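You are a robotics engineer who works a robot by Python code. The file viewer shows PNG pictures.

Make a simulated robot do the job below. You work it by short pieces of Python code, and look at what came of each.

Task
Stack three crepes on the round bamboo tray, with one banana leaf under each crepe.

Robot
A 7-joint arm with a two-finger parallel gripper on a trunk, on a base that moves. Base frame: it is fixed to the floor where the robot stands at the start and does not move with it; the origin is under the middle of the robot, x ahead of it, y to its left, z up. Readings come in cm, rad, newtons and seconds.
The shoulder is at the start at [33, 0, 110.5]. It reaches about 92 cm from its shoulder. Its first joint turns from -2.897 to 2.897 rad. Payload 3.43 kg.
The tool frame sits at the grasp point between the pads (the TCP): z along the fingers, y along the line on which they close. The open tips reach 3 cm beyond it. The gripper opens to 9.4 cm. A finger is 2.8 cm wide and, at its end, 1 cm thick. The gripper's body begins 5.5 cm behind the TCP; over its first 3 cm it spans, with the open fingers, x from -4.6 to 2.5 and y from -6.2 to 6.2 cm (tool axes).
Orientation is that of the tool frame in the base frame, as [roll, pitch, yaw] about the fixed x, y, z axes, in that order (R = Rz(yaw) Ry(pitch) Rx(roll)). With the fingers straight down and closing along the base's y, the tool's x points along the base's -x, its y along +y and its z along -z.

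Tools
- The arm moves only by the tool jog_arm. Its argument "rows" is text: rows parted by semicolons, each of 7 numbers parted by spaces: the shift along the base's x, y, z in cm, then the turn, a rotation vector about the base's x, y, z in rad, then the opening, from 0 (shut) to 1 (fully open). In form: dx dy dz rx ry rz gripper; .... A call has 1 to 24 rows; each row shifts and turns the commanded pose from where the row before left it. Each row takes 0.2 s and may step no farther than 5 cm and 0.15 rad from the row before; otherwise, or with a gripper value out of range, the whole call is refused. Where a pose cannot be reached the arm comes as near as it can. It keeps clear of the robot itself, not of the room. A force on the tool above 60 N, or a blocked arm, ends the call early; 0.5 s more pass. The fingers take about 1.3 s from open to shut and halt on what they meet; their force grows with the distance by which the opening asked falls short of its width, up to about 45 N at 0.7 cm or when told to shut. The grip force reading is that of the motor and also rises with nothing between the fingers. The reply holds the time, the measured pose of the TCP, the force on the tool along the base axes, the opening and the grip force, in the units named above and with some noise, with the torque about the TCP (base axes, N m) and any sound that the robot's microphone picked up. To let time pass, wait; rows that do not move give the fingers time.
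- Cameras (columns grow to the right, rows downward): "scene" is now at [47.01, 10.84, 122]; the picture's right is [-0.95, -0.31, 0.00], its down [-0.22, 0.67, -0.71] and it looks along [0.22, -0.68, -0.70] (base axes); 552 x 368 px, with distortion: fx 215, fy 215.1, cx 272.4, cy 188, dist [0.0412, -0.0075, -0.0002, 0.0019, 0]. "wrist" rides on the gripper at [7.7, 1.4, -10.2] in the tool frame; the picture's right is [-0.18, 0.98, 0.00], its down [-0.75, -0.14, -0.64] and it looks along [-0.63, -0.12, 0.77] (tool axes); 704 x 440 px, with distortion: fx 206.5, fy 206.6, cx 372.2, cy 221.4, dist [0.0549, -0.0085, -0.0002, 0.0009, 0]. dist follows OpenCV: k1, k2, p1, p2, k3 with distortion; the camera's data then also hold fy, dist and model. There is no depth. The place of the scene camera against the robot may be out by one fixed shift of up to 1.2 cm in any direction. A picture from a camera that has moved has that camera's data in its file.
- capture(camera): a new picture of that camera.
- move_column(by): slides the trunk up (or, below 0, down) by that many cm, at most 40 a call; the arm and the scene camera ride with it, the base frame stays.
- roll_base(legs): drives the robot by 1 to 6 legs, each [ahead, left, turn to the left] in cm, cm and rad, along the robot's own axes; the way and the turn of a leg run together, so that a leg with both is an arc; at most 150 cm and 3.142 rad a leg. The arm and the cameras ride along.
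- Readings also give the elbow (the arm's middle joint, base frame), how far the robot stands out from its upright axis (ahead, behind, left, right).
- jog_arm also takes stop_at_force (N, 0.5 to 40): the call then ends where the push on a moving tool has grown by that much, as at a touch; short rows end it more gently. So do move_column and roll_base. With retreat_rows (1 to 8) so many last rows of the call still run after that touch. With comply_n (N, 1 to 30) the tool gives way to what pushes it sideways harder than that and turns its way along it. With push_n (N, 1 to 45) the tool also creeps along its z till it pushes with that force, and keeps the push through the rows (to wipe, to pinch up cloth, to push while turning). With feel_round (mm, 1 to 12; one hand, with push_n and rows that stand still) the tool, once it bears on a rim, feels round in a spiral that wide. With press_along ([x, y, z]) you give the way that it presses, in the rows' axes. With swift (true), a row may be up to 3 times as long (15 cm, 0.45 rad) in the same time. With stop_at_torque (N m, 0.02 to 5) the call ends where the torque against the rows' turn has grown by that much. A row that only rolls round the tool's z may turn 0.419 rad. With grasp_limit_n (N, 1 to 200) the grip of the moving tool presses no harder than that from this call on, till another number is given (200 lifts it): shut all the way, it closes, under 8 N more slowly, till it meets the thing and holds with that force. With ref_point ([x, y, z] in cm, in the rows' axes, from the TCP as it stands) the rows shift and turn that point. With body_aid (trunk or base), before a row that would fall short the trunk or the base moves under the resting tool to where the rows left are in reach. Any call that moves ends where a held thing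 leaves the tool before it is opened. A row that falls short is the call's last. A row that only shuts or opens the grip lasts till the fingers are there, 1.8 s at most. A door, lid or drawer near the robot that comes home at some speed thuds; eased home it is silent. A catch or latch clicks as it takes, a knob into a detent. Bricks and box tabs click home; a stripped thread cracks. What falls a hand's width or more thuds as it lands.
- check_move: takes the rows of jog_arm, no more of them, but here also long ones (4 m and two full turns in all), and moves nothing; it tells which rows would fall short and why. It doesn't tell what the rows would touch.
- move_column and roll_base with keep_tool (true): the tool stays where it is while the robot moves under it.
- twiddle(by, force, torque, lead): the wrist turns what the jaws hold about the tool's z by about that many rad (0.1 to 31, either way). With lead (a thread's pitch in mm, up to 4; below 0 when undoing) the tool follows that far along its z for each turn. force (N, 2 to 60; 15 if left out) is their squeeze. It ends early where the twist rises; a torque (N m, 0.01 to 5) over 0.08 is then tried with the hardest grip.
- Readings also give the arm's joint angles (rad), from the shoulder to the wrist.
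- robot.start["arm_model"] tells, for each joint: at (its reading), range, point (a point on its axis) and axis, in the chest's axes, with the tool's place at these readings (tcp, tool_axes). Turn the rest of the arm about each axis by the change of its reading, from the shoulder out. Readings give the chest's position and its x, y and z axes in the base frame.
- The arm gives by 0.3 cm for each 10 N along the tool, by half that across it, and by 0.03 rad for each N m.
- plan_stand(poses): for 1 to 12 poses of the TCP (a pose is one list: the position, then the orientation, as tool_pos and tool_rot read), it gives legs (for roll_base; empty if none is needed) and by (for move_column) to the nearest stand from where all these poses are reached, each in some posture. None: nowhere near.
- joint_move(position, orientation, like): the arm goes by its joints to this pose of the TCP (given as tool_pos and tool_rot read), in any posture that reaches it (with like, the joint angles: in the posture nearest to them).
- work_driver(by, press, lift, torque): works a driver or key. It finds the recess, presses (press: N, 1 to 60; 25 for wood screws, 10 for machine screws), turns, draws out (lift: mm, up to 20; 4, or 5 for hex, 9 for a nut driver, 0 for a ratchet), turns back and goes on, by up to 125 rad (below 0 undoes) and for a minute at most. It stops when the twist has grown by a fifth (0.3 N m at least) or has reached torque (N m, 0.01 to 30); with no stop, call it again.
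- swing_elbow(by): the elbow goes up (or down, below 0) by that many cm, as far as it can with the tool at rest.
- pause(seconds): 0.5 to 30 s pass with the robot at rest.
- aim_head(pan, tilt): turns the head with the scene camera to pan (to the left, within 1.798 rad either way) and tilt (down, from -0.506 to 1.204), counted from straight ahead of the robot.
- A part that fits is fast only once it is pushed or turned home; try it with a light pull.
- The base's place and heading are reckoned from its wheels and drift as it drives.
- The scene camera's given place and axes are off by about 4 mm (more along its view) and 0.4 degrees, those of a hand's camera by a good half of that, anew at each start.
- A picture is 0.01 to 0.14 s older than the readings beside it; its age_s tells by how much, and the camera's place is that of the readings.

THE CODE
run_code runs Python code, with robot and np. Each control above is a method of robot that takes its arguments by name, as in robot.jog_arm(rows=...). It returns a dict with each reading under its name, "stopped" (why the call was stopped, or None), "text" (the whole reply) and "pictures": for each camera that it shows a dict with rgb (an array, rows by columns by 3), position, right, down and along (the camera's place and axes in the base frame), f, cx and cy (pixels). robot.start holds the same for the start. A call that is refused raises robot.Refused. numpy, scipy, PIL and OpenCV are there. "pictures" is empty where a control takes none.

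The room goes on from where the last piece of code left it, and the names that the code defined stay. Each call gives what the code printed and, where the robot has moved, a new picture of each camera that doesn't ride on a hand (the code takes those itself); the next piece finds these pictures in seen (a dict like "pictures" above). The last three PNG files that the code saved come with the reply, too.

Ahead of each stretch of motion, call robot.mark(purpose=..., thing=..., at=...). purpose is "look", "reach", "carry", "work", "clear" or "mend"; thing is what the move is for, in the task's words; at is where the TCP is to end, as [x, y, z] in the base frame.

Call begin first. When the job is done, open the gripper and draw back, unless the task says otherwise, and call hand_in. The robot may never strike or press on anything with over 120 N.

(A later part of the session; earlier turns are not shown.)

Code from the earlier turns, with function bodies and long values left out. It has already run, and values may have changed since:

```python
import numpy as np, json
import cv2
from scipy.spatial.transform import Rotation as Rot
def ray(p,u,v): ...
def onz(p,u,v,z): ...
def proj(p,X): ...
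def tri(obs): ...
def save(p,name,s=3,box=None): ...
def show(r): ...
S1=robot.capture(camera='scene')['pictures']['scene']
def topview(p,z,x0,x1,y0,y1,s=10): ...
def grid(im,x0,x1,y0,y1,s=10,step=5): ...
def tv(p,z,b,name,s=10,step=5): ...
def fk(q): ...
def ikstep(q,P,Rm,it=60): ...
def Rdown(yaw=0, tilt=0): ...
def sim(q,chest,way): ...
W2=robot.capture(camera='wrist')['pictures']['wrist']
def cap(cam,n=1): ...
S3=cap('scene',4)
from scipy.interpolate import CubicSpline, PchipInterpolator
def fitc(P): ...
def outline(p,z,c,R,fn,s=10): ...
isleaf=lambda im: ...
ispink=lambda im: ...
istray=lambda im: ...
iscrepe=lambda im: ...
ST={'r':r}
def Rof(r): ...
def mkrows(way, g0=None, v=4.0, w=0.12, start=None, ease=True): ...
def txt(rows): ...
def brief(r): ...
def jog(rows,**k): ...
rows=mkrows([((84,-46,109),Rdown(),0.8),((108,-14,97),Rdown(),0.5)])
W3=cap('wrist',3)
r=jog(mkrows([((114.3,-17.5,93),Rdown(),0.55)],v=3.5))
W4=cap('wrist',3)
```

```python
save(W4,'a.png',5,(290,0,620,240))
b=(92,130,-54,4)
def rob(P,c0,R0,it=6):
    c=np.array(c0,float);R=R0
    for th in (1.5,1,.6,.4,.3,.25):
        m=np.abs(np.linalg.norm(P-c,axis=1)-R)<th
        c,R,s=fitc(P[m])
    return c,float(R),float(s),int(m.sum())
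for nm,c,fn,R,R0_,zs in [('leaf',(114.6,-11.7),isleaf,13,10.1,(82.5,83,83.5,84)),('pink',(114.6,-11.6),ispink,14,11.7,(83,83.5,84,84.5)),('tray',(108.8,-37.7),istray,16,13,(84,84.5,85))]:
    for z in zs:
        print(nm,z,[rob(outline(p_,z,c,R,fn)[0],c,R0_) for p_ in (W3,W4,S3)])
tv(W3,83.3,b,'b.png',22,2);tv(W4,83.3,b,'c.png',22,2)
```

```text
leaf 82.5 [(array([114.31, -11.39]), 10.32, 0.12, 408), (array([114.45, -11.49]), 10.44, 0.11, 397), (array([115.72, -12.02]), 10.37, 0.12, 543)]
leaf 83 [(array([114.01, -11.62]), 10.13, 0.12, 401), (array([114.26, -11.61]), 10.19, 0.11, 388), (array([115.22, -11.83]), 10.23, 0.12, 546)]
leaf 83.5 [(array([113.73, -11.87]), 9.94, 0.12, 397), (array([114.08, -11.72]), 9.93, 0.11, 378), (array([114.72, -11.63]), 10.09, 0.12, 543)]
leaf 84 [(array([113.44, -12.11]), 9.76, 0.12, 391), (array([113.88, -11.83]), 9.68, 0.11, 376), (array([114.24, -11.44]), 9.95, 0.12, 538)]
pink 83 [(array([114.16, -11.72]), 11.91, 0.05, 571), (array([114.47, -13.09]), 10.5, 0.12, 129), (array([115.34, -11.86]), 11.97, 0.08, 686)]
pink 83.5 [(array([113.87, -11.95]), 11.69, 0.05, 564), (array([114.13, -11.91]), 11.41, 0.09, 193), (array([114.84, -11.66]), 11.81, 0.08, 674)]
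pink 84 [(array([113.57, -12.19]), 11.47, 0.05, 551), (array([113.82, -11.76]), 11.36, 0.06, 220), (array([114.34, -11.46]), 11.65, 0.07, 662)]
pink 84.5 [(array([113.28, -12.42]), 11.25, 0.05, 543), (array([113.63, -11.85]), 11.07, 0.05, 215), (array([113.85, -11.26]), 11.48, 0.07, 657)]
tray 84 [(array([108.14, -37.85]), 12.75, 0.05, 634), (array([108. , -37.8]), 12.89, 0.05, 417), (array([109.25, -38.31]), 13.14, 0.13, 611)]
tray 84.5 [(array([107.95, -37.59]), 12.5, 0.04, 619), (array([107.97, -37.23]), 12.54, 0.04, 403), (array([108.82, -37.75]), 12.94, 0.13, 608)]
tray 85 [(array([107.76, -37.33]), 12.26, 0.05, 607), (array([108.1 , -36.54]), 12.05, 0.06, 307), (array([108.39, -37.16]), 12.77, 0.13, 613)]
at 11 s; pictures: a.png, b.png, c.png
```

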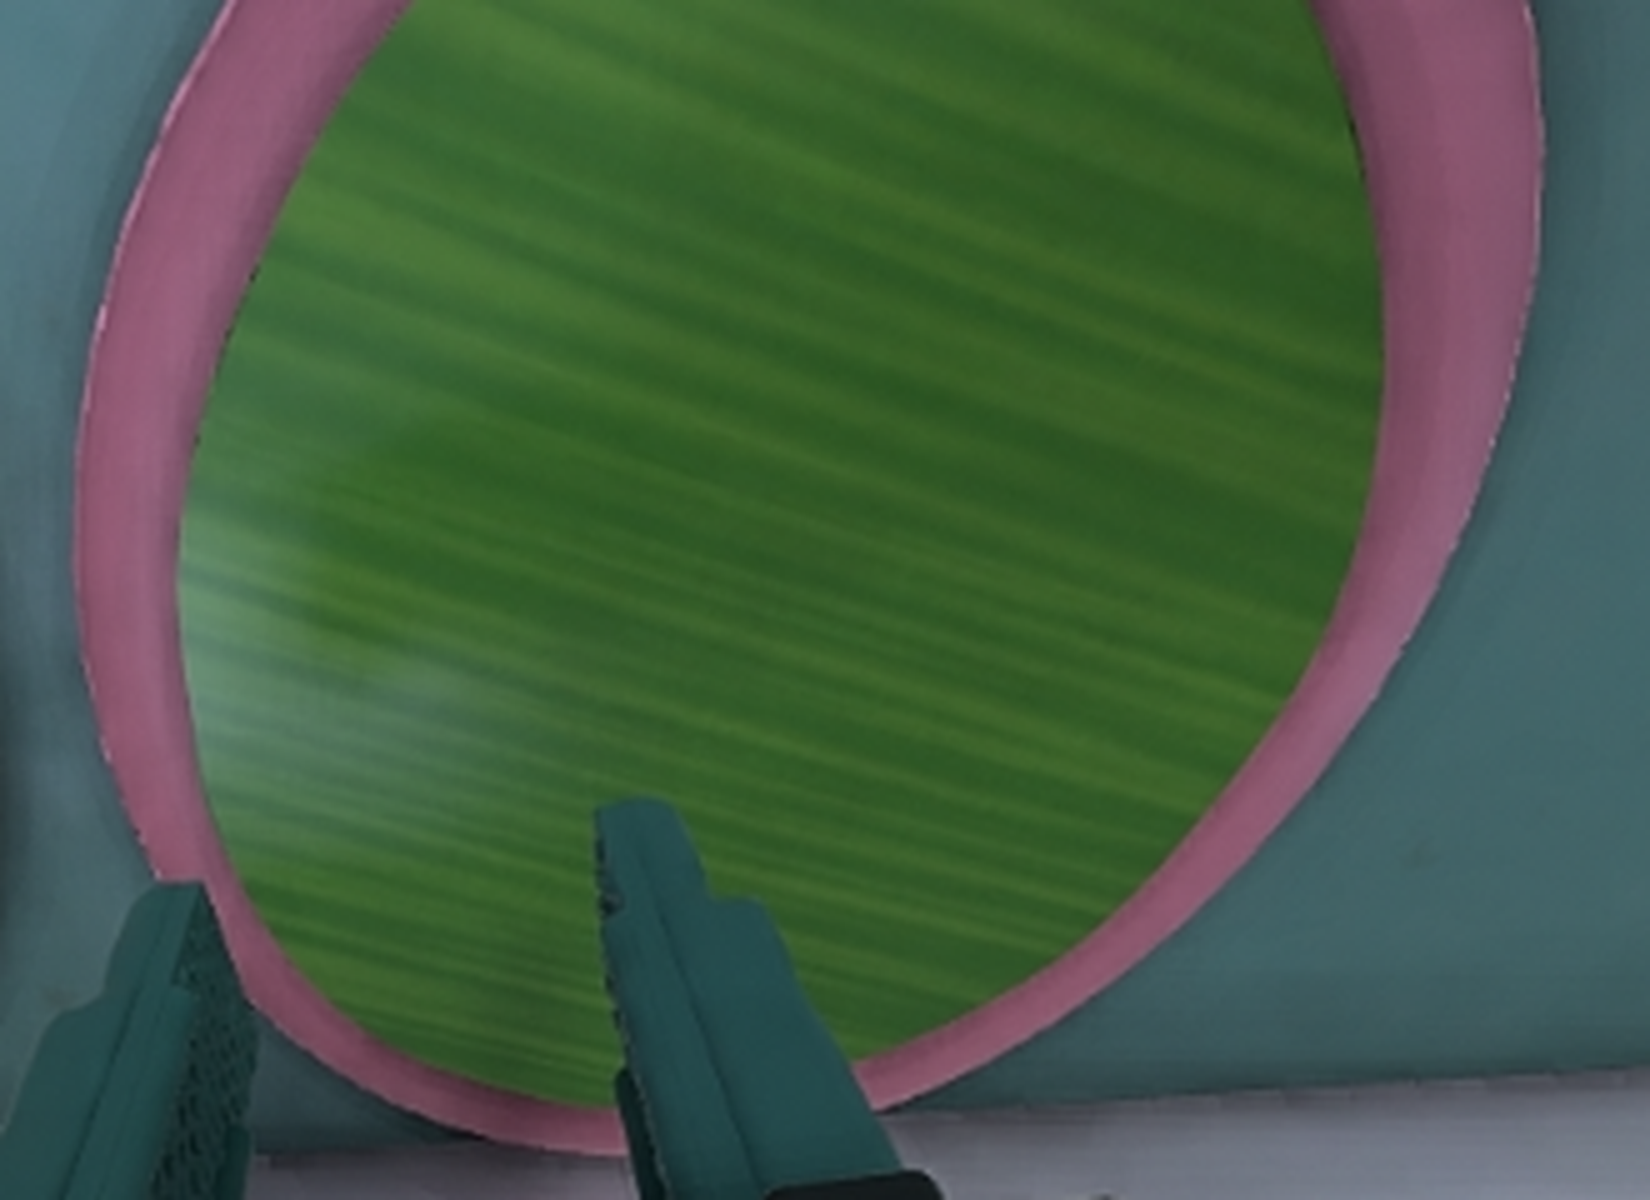

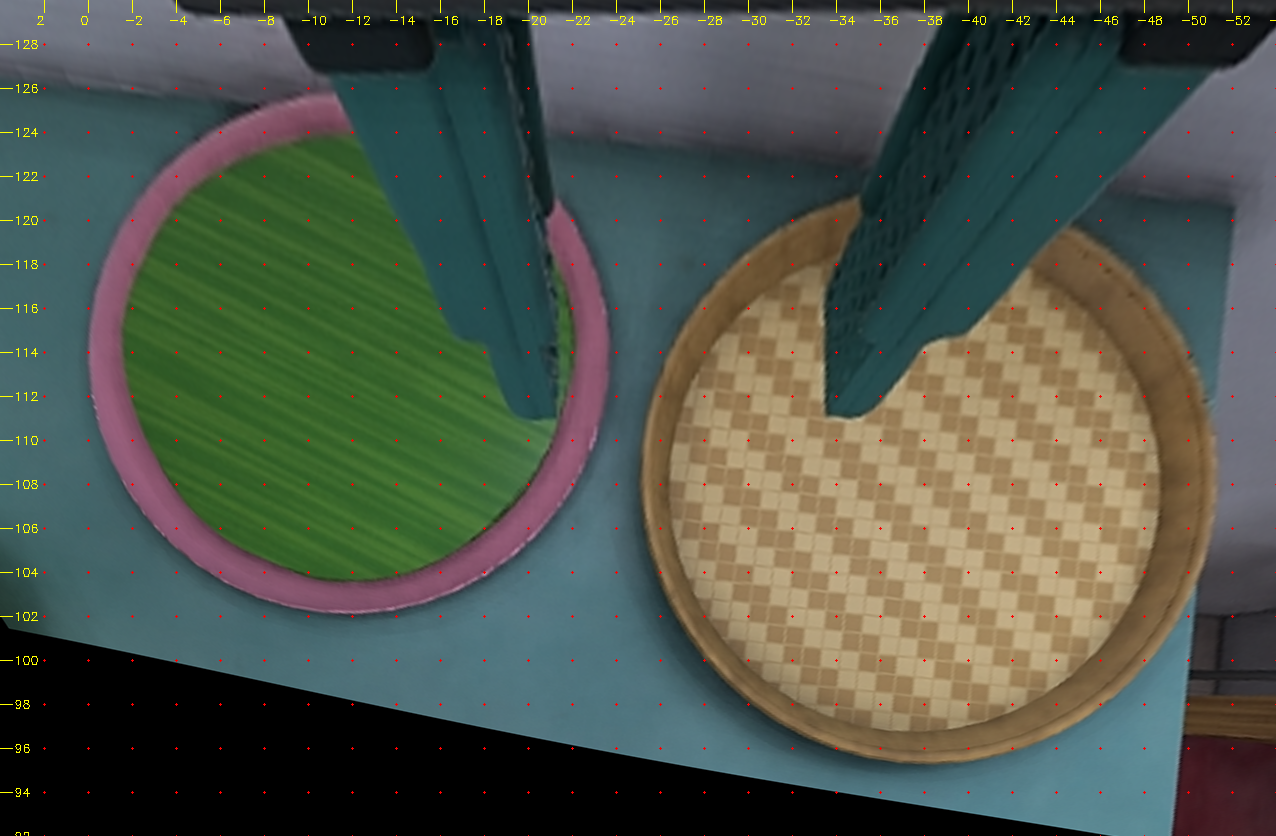

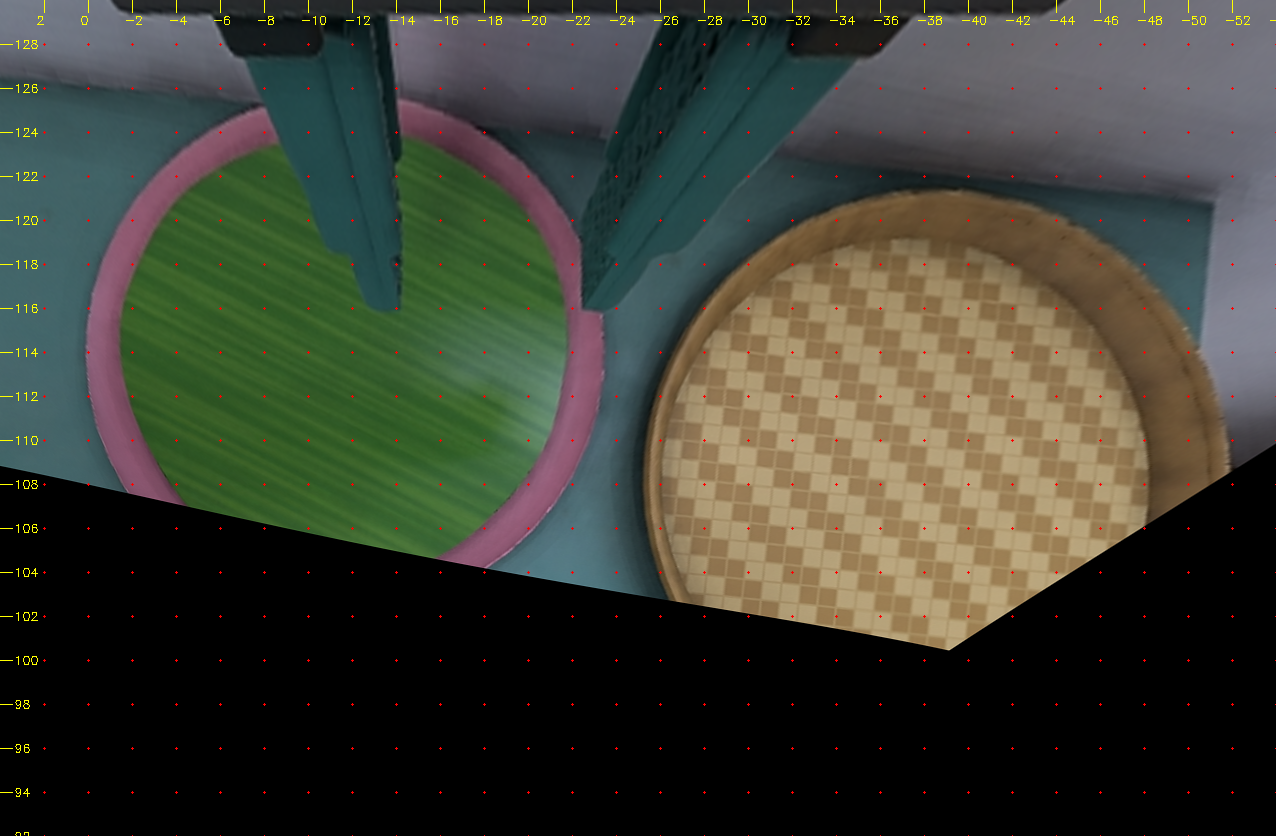

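```python
rows=mkrows([((114.0,-17.3,87.0),Rdown(),0.55)],v=3.0)
r=jog(rows)
r=jog([np.r_[0,0,-0.1,0,0,0,.55]]*20,stop_at_force=1.5)
W5=cap('wrist',2);save(W5,'a.png',4,(200,60,560,300))
```

```text
t 13.1 pos [113.84, -17.26, 87.01] rot [3.141, 0.002, -3.14] F [-0.1, 0.8, -0.4] T [0.0, -0.01, -0.01] open 5.24 gf 0.1 elbow [88.4, -39.67, 113.56] stop None
   > joints allow a turn about the tool's z of: [1.92, -4.014]
t 16.1 pos [113.81, -17.26, 85.88] rot [3.141, 0.002, -3.138] F [0.1, 0.4, 1.7] T [0.06, 0.02, 0.01] open 5.24 gf 0.2 elbow [88.28, -39.72, 112.94] stop stopped in row 13: the force on the tool changed by as much as was asked; the commanded pose now lies on the row's line, as far along as the tool got
   > joints allow a turn about the tool's z of: [1.92, -4.014]
   > stopped in row 13: the force on the tool changed by as much as was asked; the commanded pose now lies on the row's line, as far along as the tool got
at 16 s; pictures: scene, a.png
```

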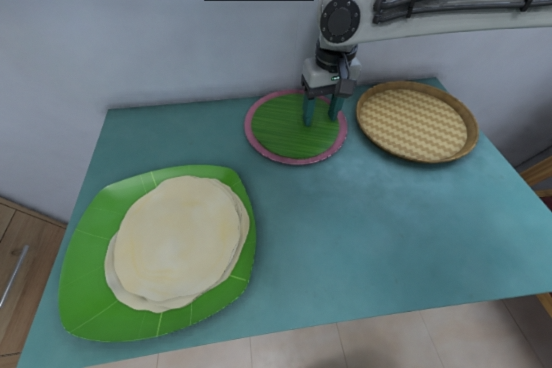

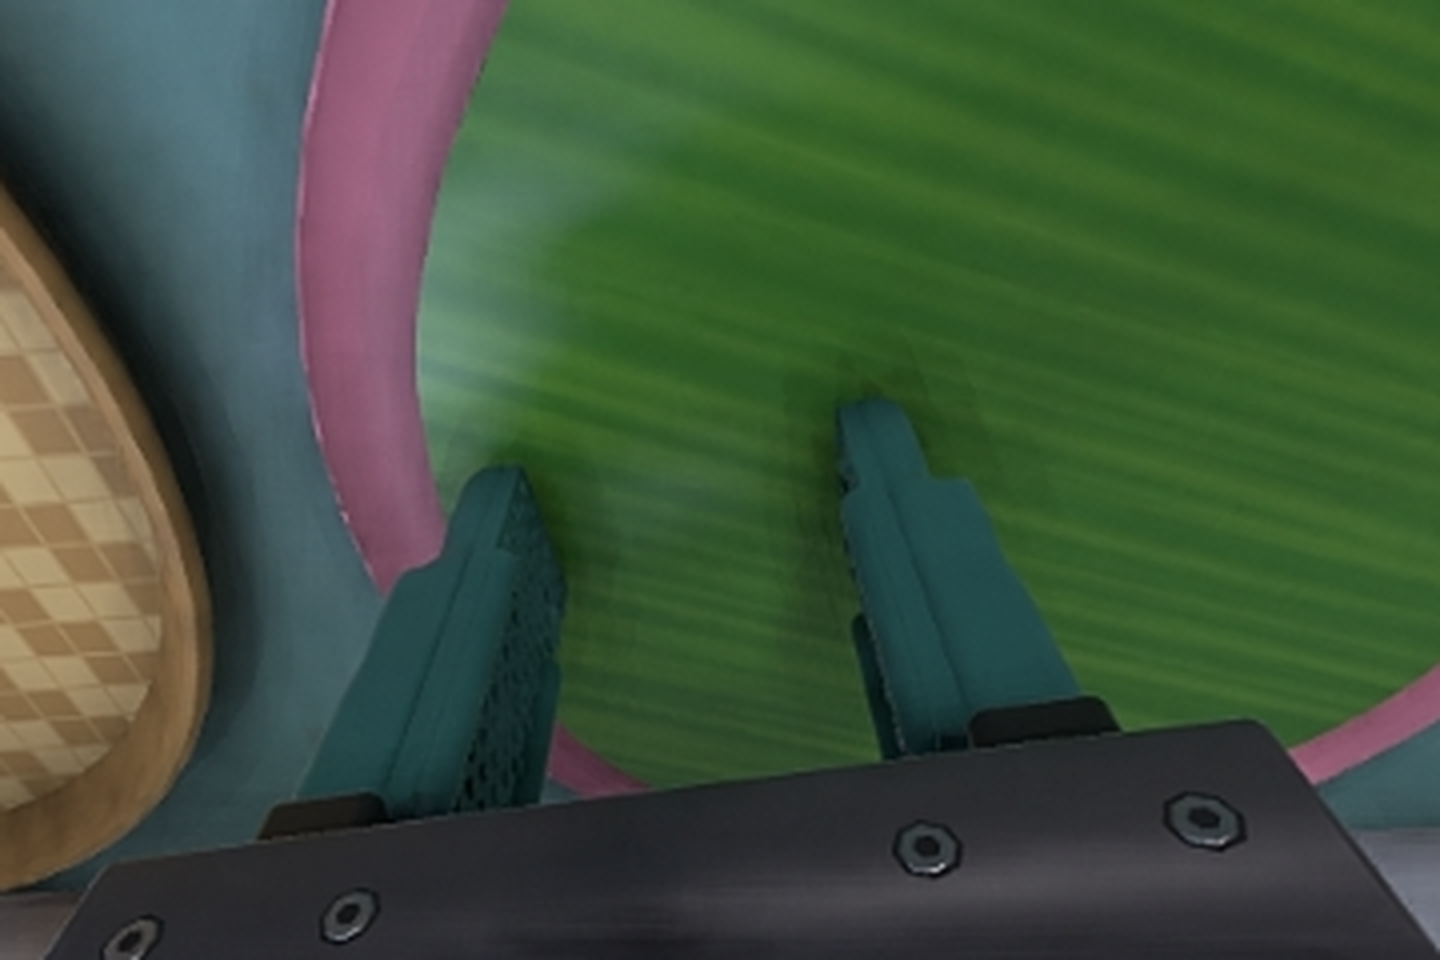

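```python
Z=lambda g:np.r_[0,0,0,0,0,0,g]
r=jog([Z(.55)]*3,push_n=3)
r=jog([Z(g) for g in (.5,.45,.4,.35,.3,.3)])
W5=cap('wrist',2);save(W5,'a.png',4,(200,60,560,300))
save(cap('scene',2),'b.png',8,(230,60,400,180))
```

```text
t 16.9 pos [113.81, -17.3, 85.86] rot [3.139, 0.002, -3.138] F [-0.8, 0.4, 3.9] T [0.04, 0.02, 0.03] open 5.24 gf 0.4 elbow [88.28, -39.72, 112.94] stop None
   > mean force: [-0.37, 0.57, 2.12]
   > joints allow a turn about the tool's z of: [1.92, -4.014]
t 20.3 pos [113.94, -17.38, 85.95] rot [3.139, 0.002, -3.138] F [1.0, -0.3, 1.7] T [0.03, -0.01, 0.0] open 2.98 gf 0.1 elbow [88.29, -39.64, 113.11] stop None
   > mean force: [-0.18, 0.09, 2.41]
   > joints allow a turn about the tool's z of: [1.92, -4.014]
at 20 s; pictures: scene, a.png, b.png
```

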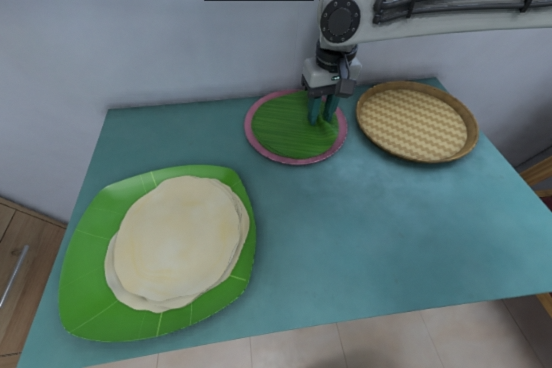

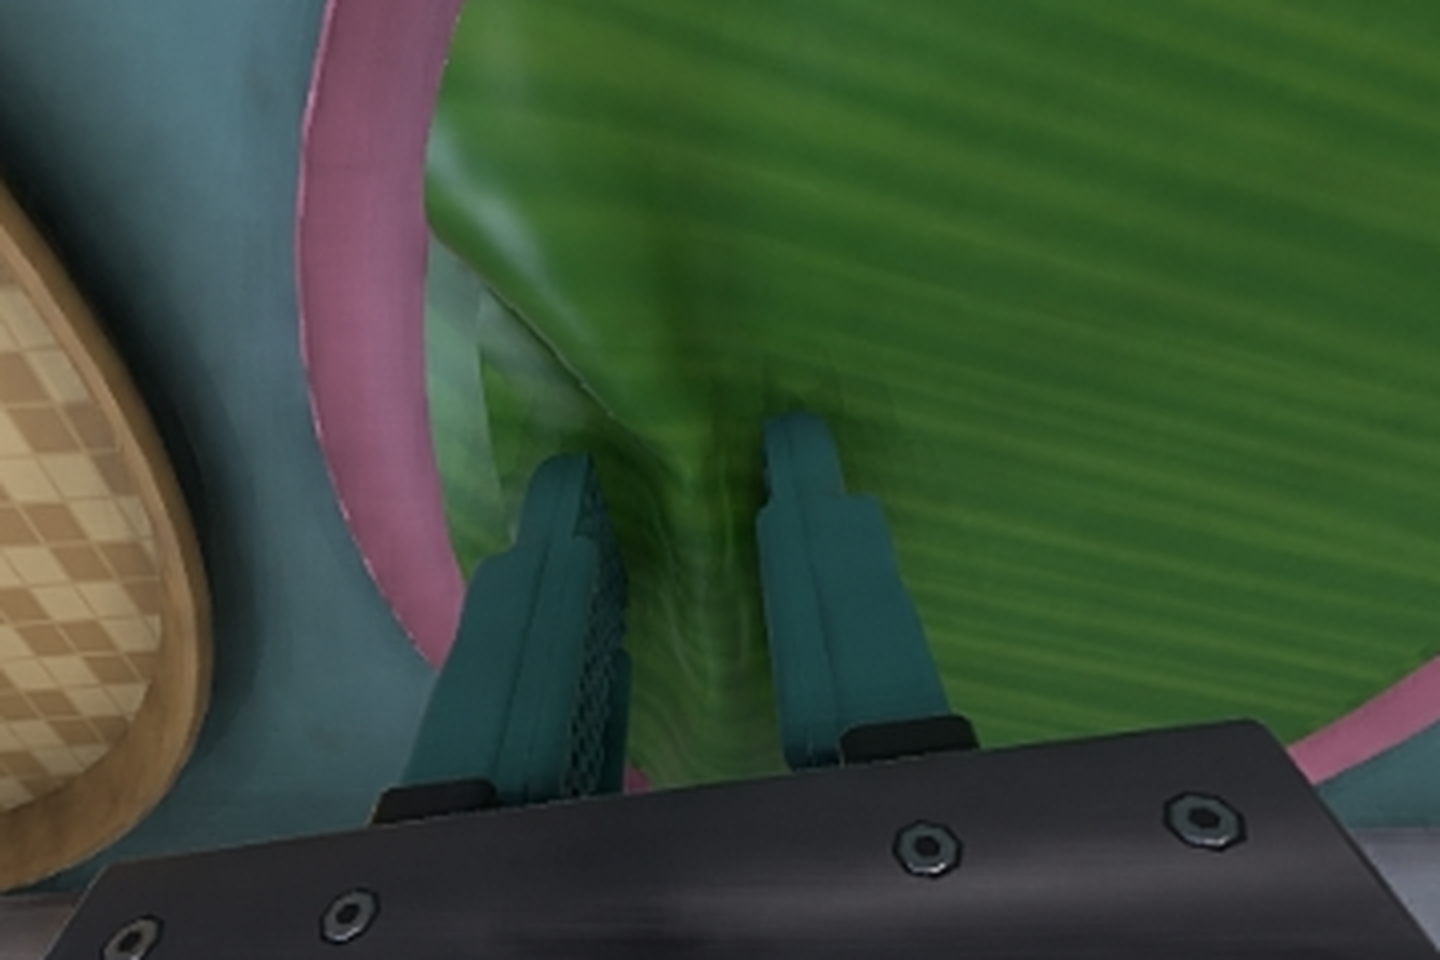

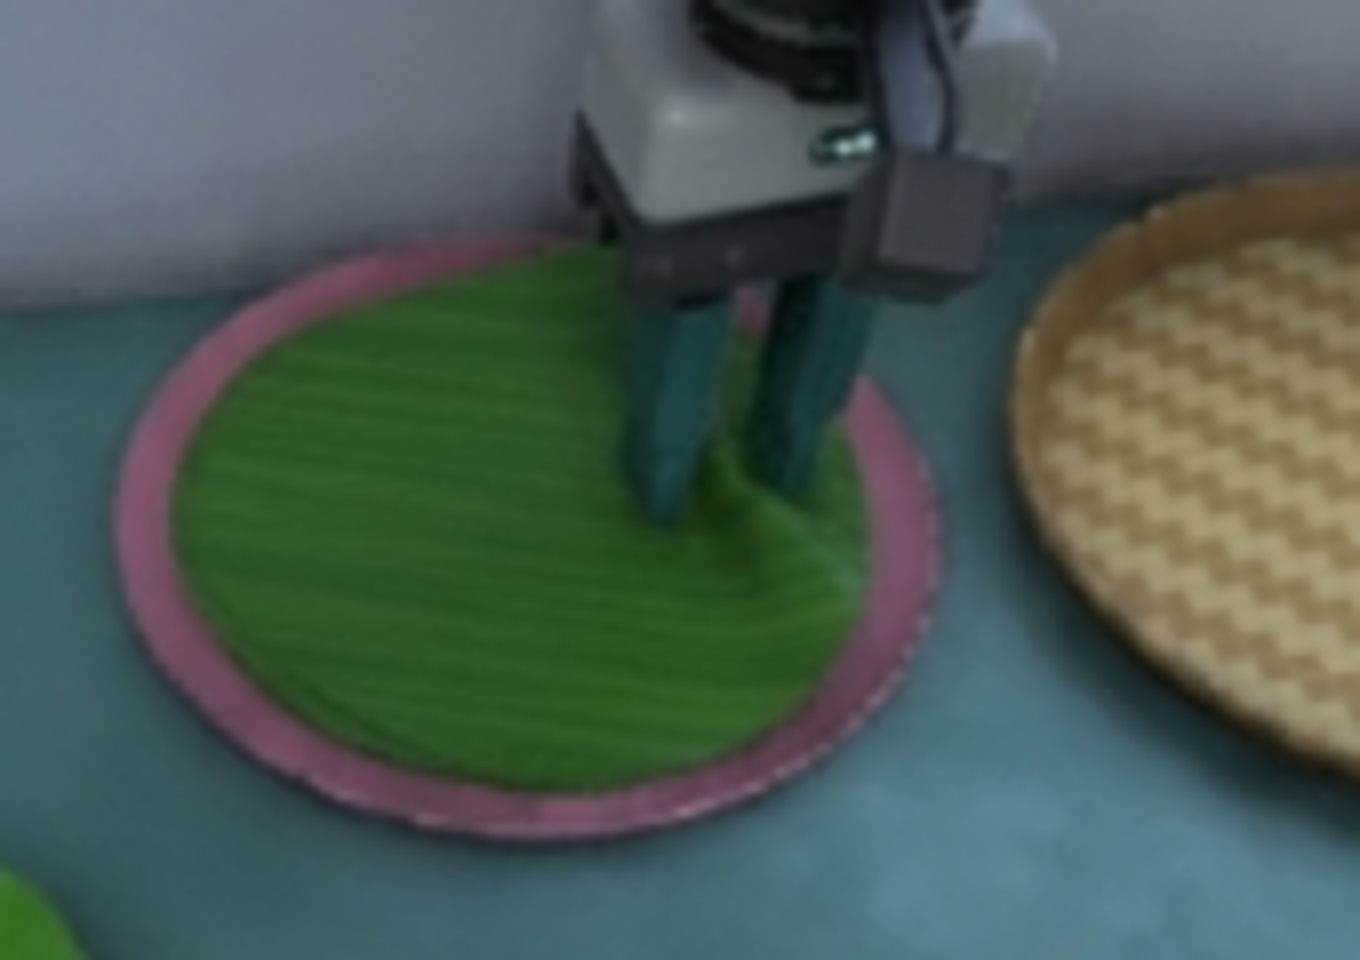

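```python
r=jog([Z(0)]*2,grasp_limit_n=15)
W5=cap('wrist',1);save(W5,'a.png',3,(200,60,560,300))
robot.mark(purpose='carry',thing='banana leaf',at=[108.1,-45.5,86.0])
r=jog(mkrows([((113.5,-17.0,92),Rdown(),0)],v=1.6))
W6=cap('wrist',1);save(W6,'b.png',2)
save(cap('scene',2),'c.png',7,(230,30,420,180))
```

```text
t 22.8 pos [113.97, -17.4, 85.99] rot [3.139, 0.003, -3.138] F [0.0, 0.0, 4.2] T [-0.01, 0.01, -0.01] open 0.3 gf 14.0 elbow [88.29, -39.64, 113.11] stop None
   > mean force: [-0.06, -0.36, 3.36]
   > joints allow a turn about the tool's z of: [1.92, -4.014]
t 24.3 pos [113.47, -17.05, 92.02] rot [3.139, 0.002, -3.14] F [0.9, 0.4, -0.2] T [-0.01, 0.0, 0.02] open 0.26 gf 13.5 elbow [87.77, -39.81, 115.79] stop None
   > joints allow a turn about the tool's z of: [1.92, -4.014]
at 25 s; pictures: scene, a.png, b.png, c.png
```

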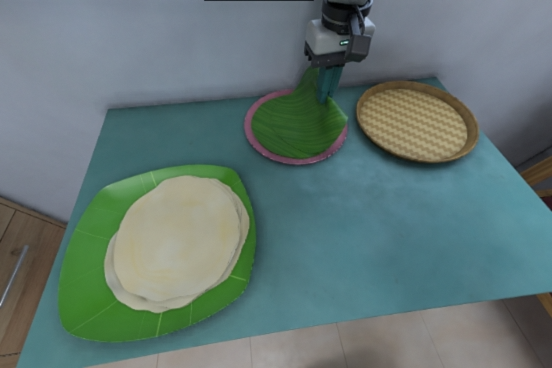

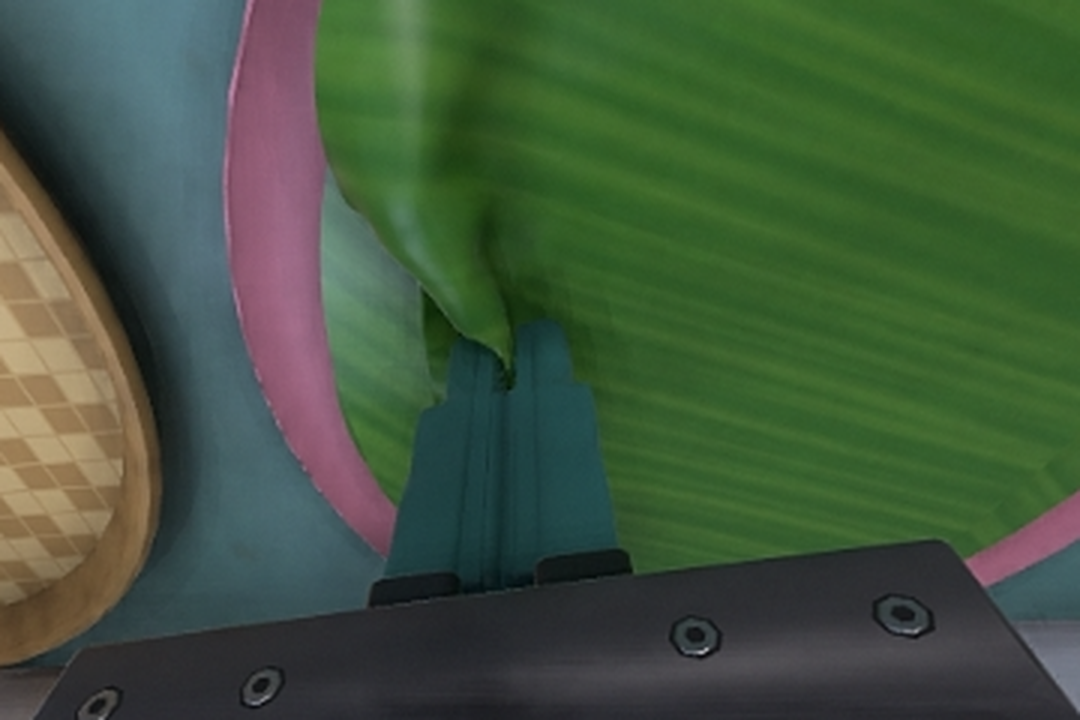

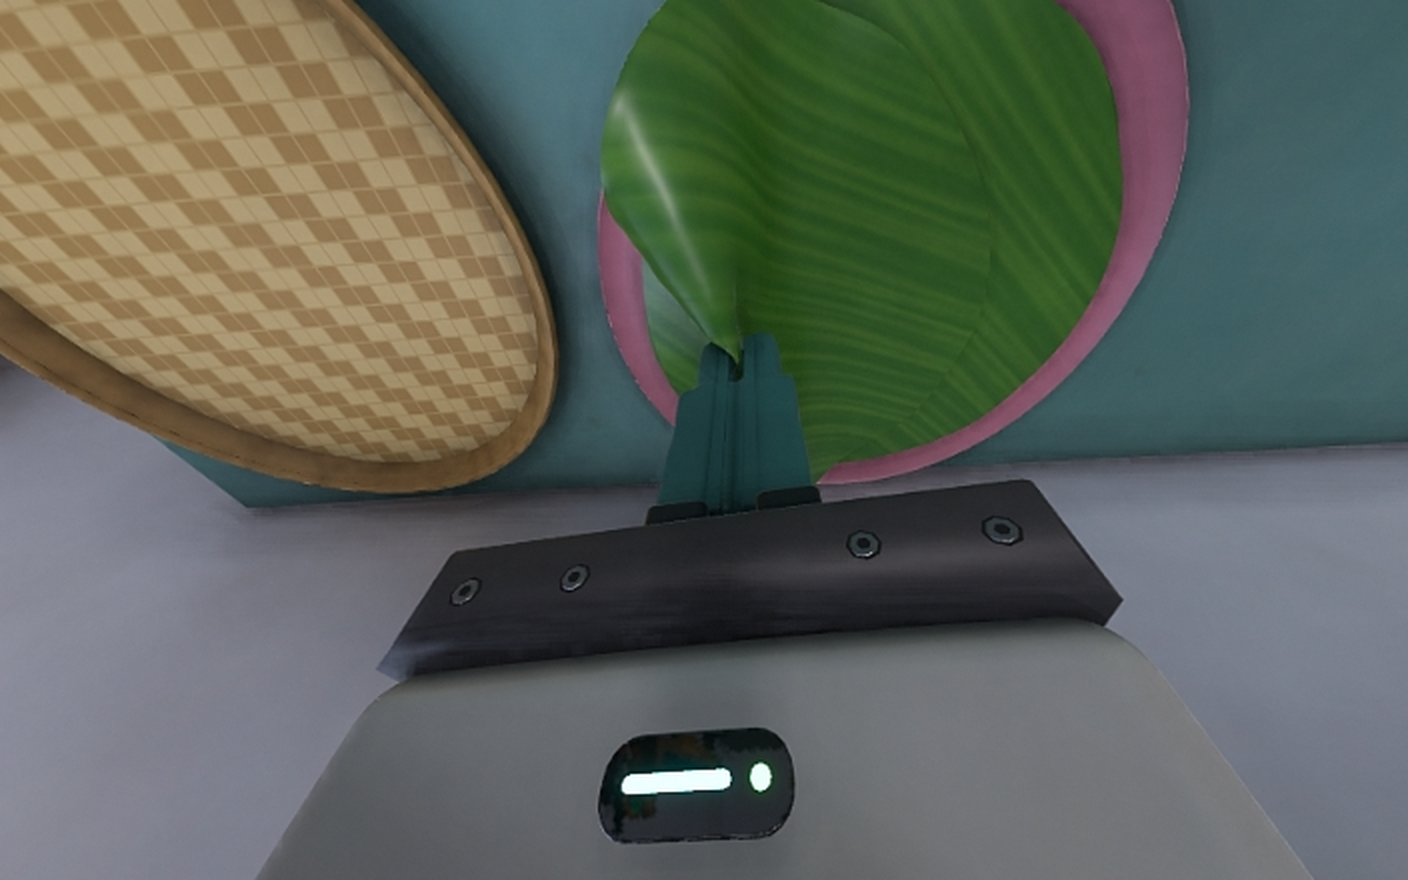

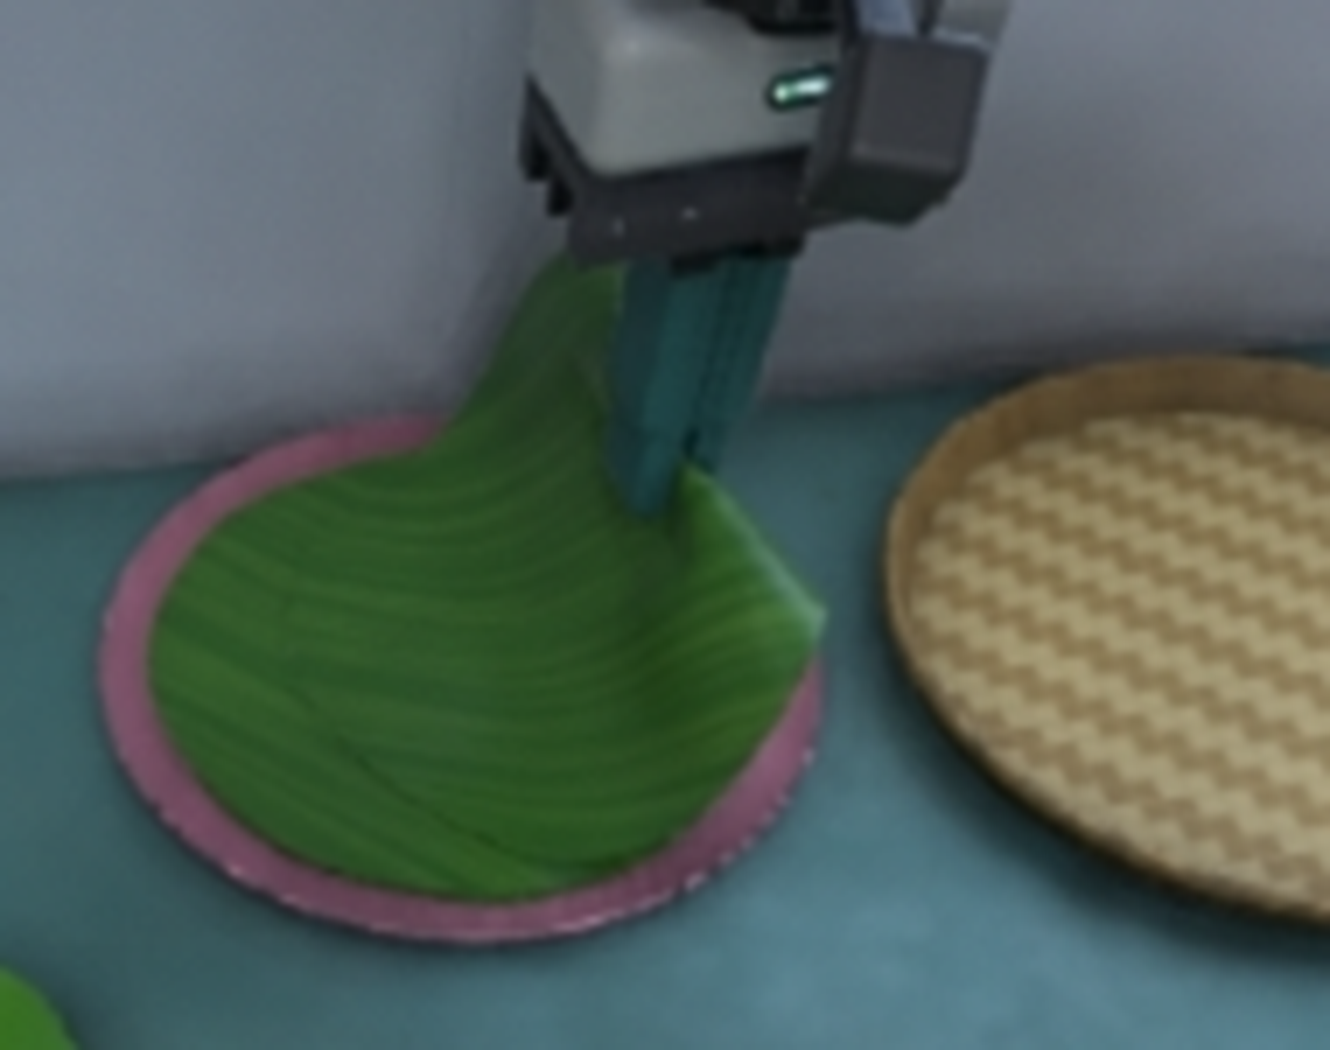

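```python
r=jog(mkrows([((112.3,-18,98.5),None,0),((110,-24,101.8),None,0),((108.0,-32.5,101.3),Rdown(),0)],v=2.6))
W6=cap('wrist',1);save(W6,'b.png',2)
S6=cap('scene',2);save(S6,'c.png',5,(230,0,500,180))
```

```text
t 27.9 pos [107.93, -32.43, 101.03] rot [-3.134, -0.002, 3.135] F [-0.7, 0.1, 0.1] T [-0.01, 0.02, -0.01] open 0.26 gf 13.4 elbow [76.8, -46.83, 120.4] stop None
   > joints allow a turn about the tool's z of: [2.269, -3.665]
at 30 s; pictures: scene, b.png, c.png
```

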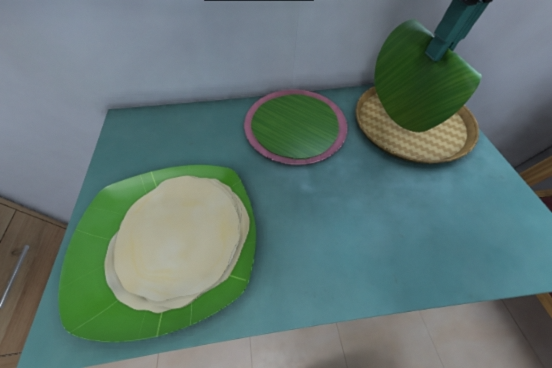

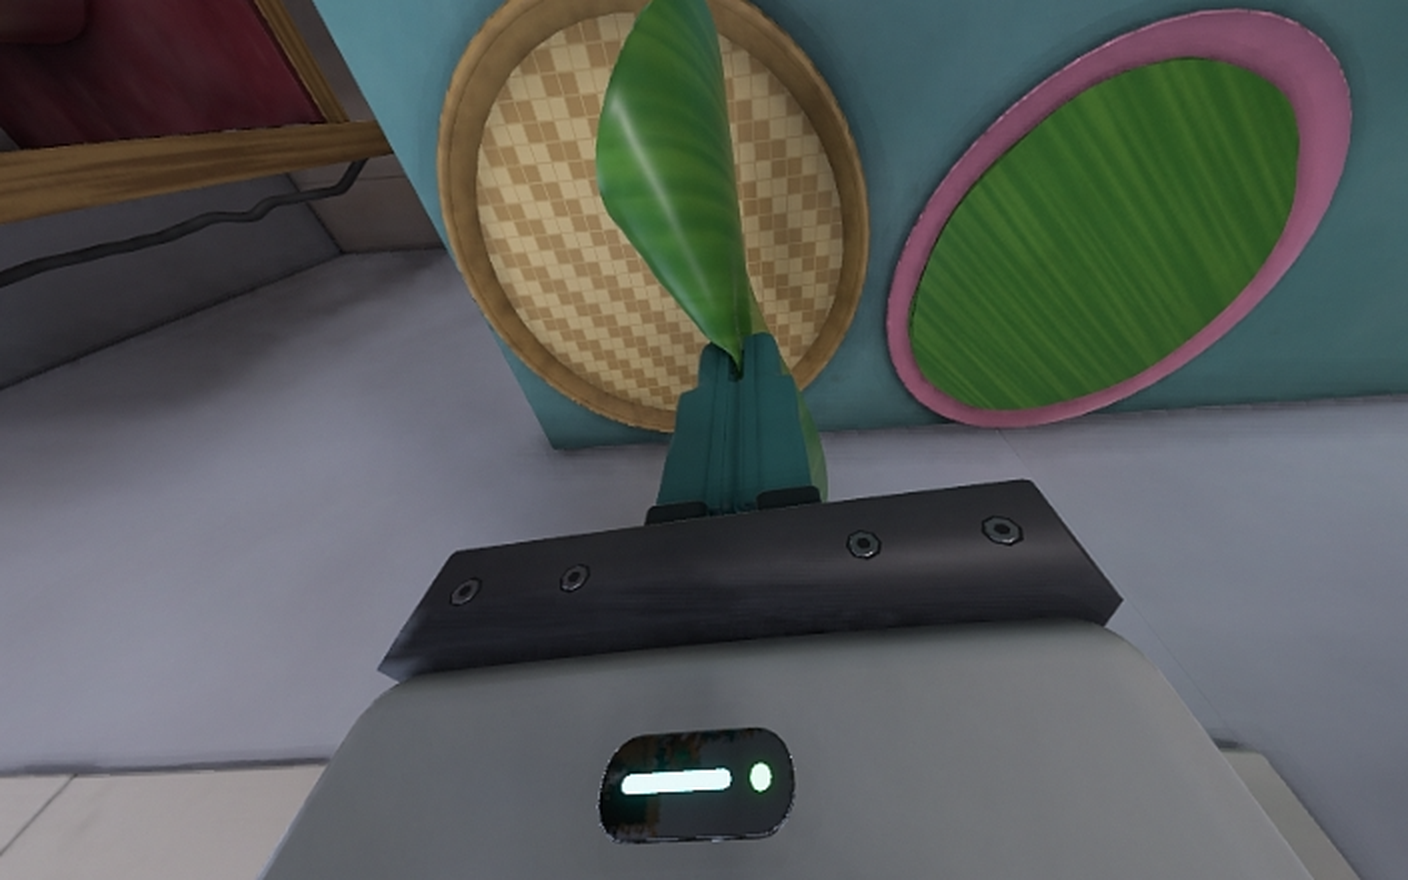

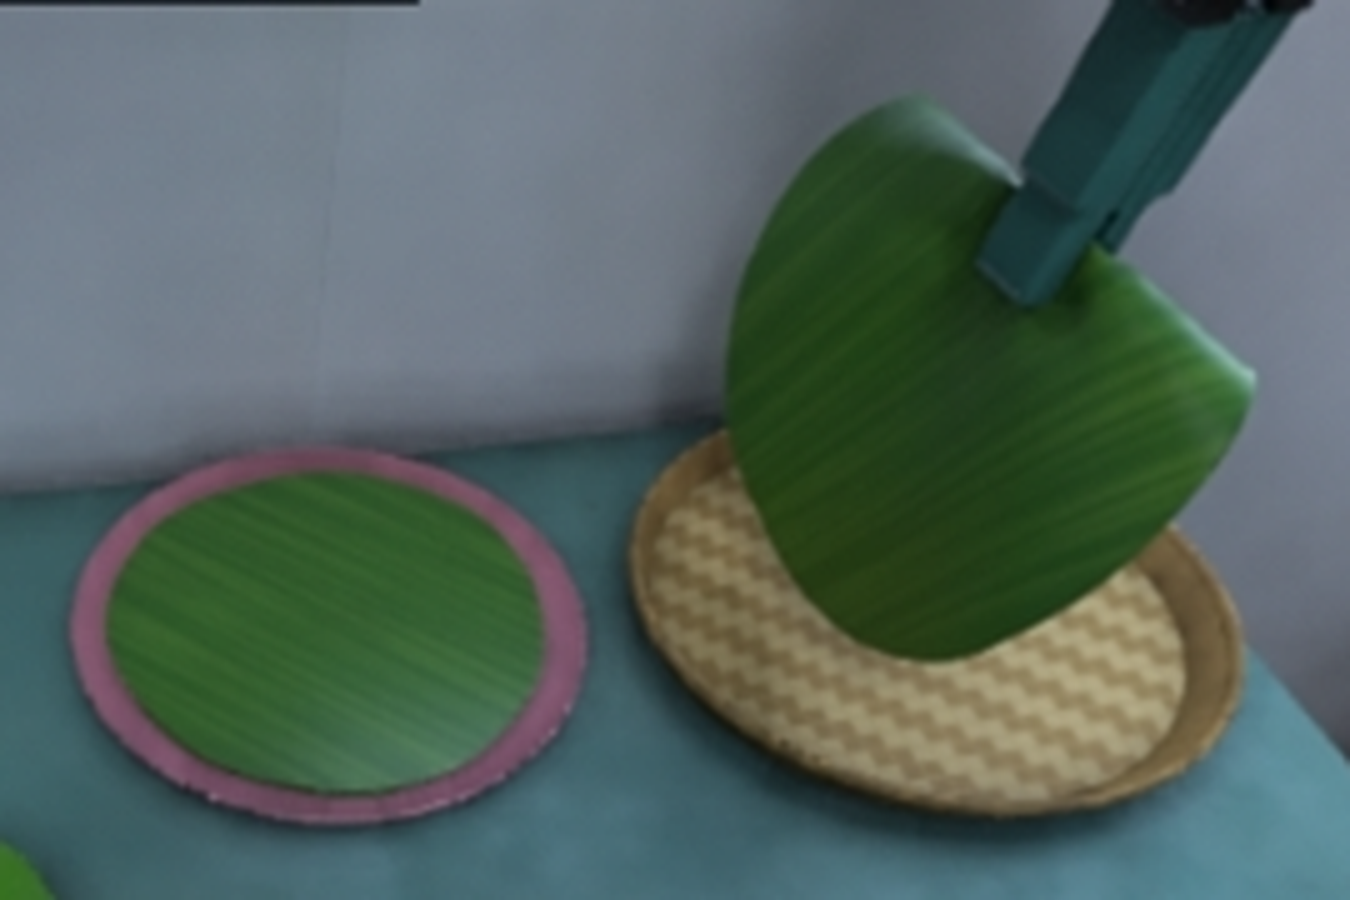

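```python
def onx(p,u,v,x):
    o,d=ray(p,u,v); return o+d*(x-o[0])/d[0]
print('tail',[onx(S6,416,132,x).round(1) for x in (106,108,110)])
def Rt(t,yaw=0): return Rot.from_euler('z',yaw).as_matrix()@Rot.from_euler('x',t).as_matrix()@np.diag([-1.,1,-1])
rows=mkrows([((108,-32.8,97.5),Rt(.45),0),((108,-37.5,93.0),Rt(.55),0)],v=2.0,w=.1)
print(len(rows),robot.check_move(rows=txt(rows))['text'])
r=jog(rows)
W6=cap('wrist',1);save(W6,'b.png',2)
S6=cap('scene',2);save(S6,'c.png',6,(320,0,552,180))
```

```text
tail [array([106. , -38.2,  82.2]), array([108. , -41.2,  79.4]), array([110. , -44.2,  76.7])]
9 every row is in reach
t 32.4 pos [108.01, -37.56, 92.99] rot [2.589, 0.007, -3.138] F [-0.2, 0.6, -0.3] T [-0.01, -0.02, 0.0] open 0.26 gf 13.2 elbow [73.2, -49.66, 108.66] stop None
   > joints allow a turn about the tool's z of: [3.142, -3.491]
at 33 s; pictures: scene, b.png, c.png
```

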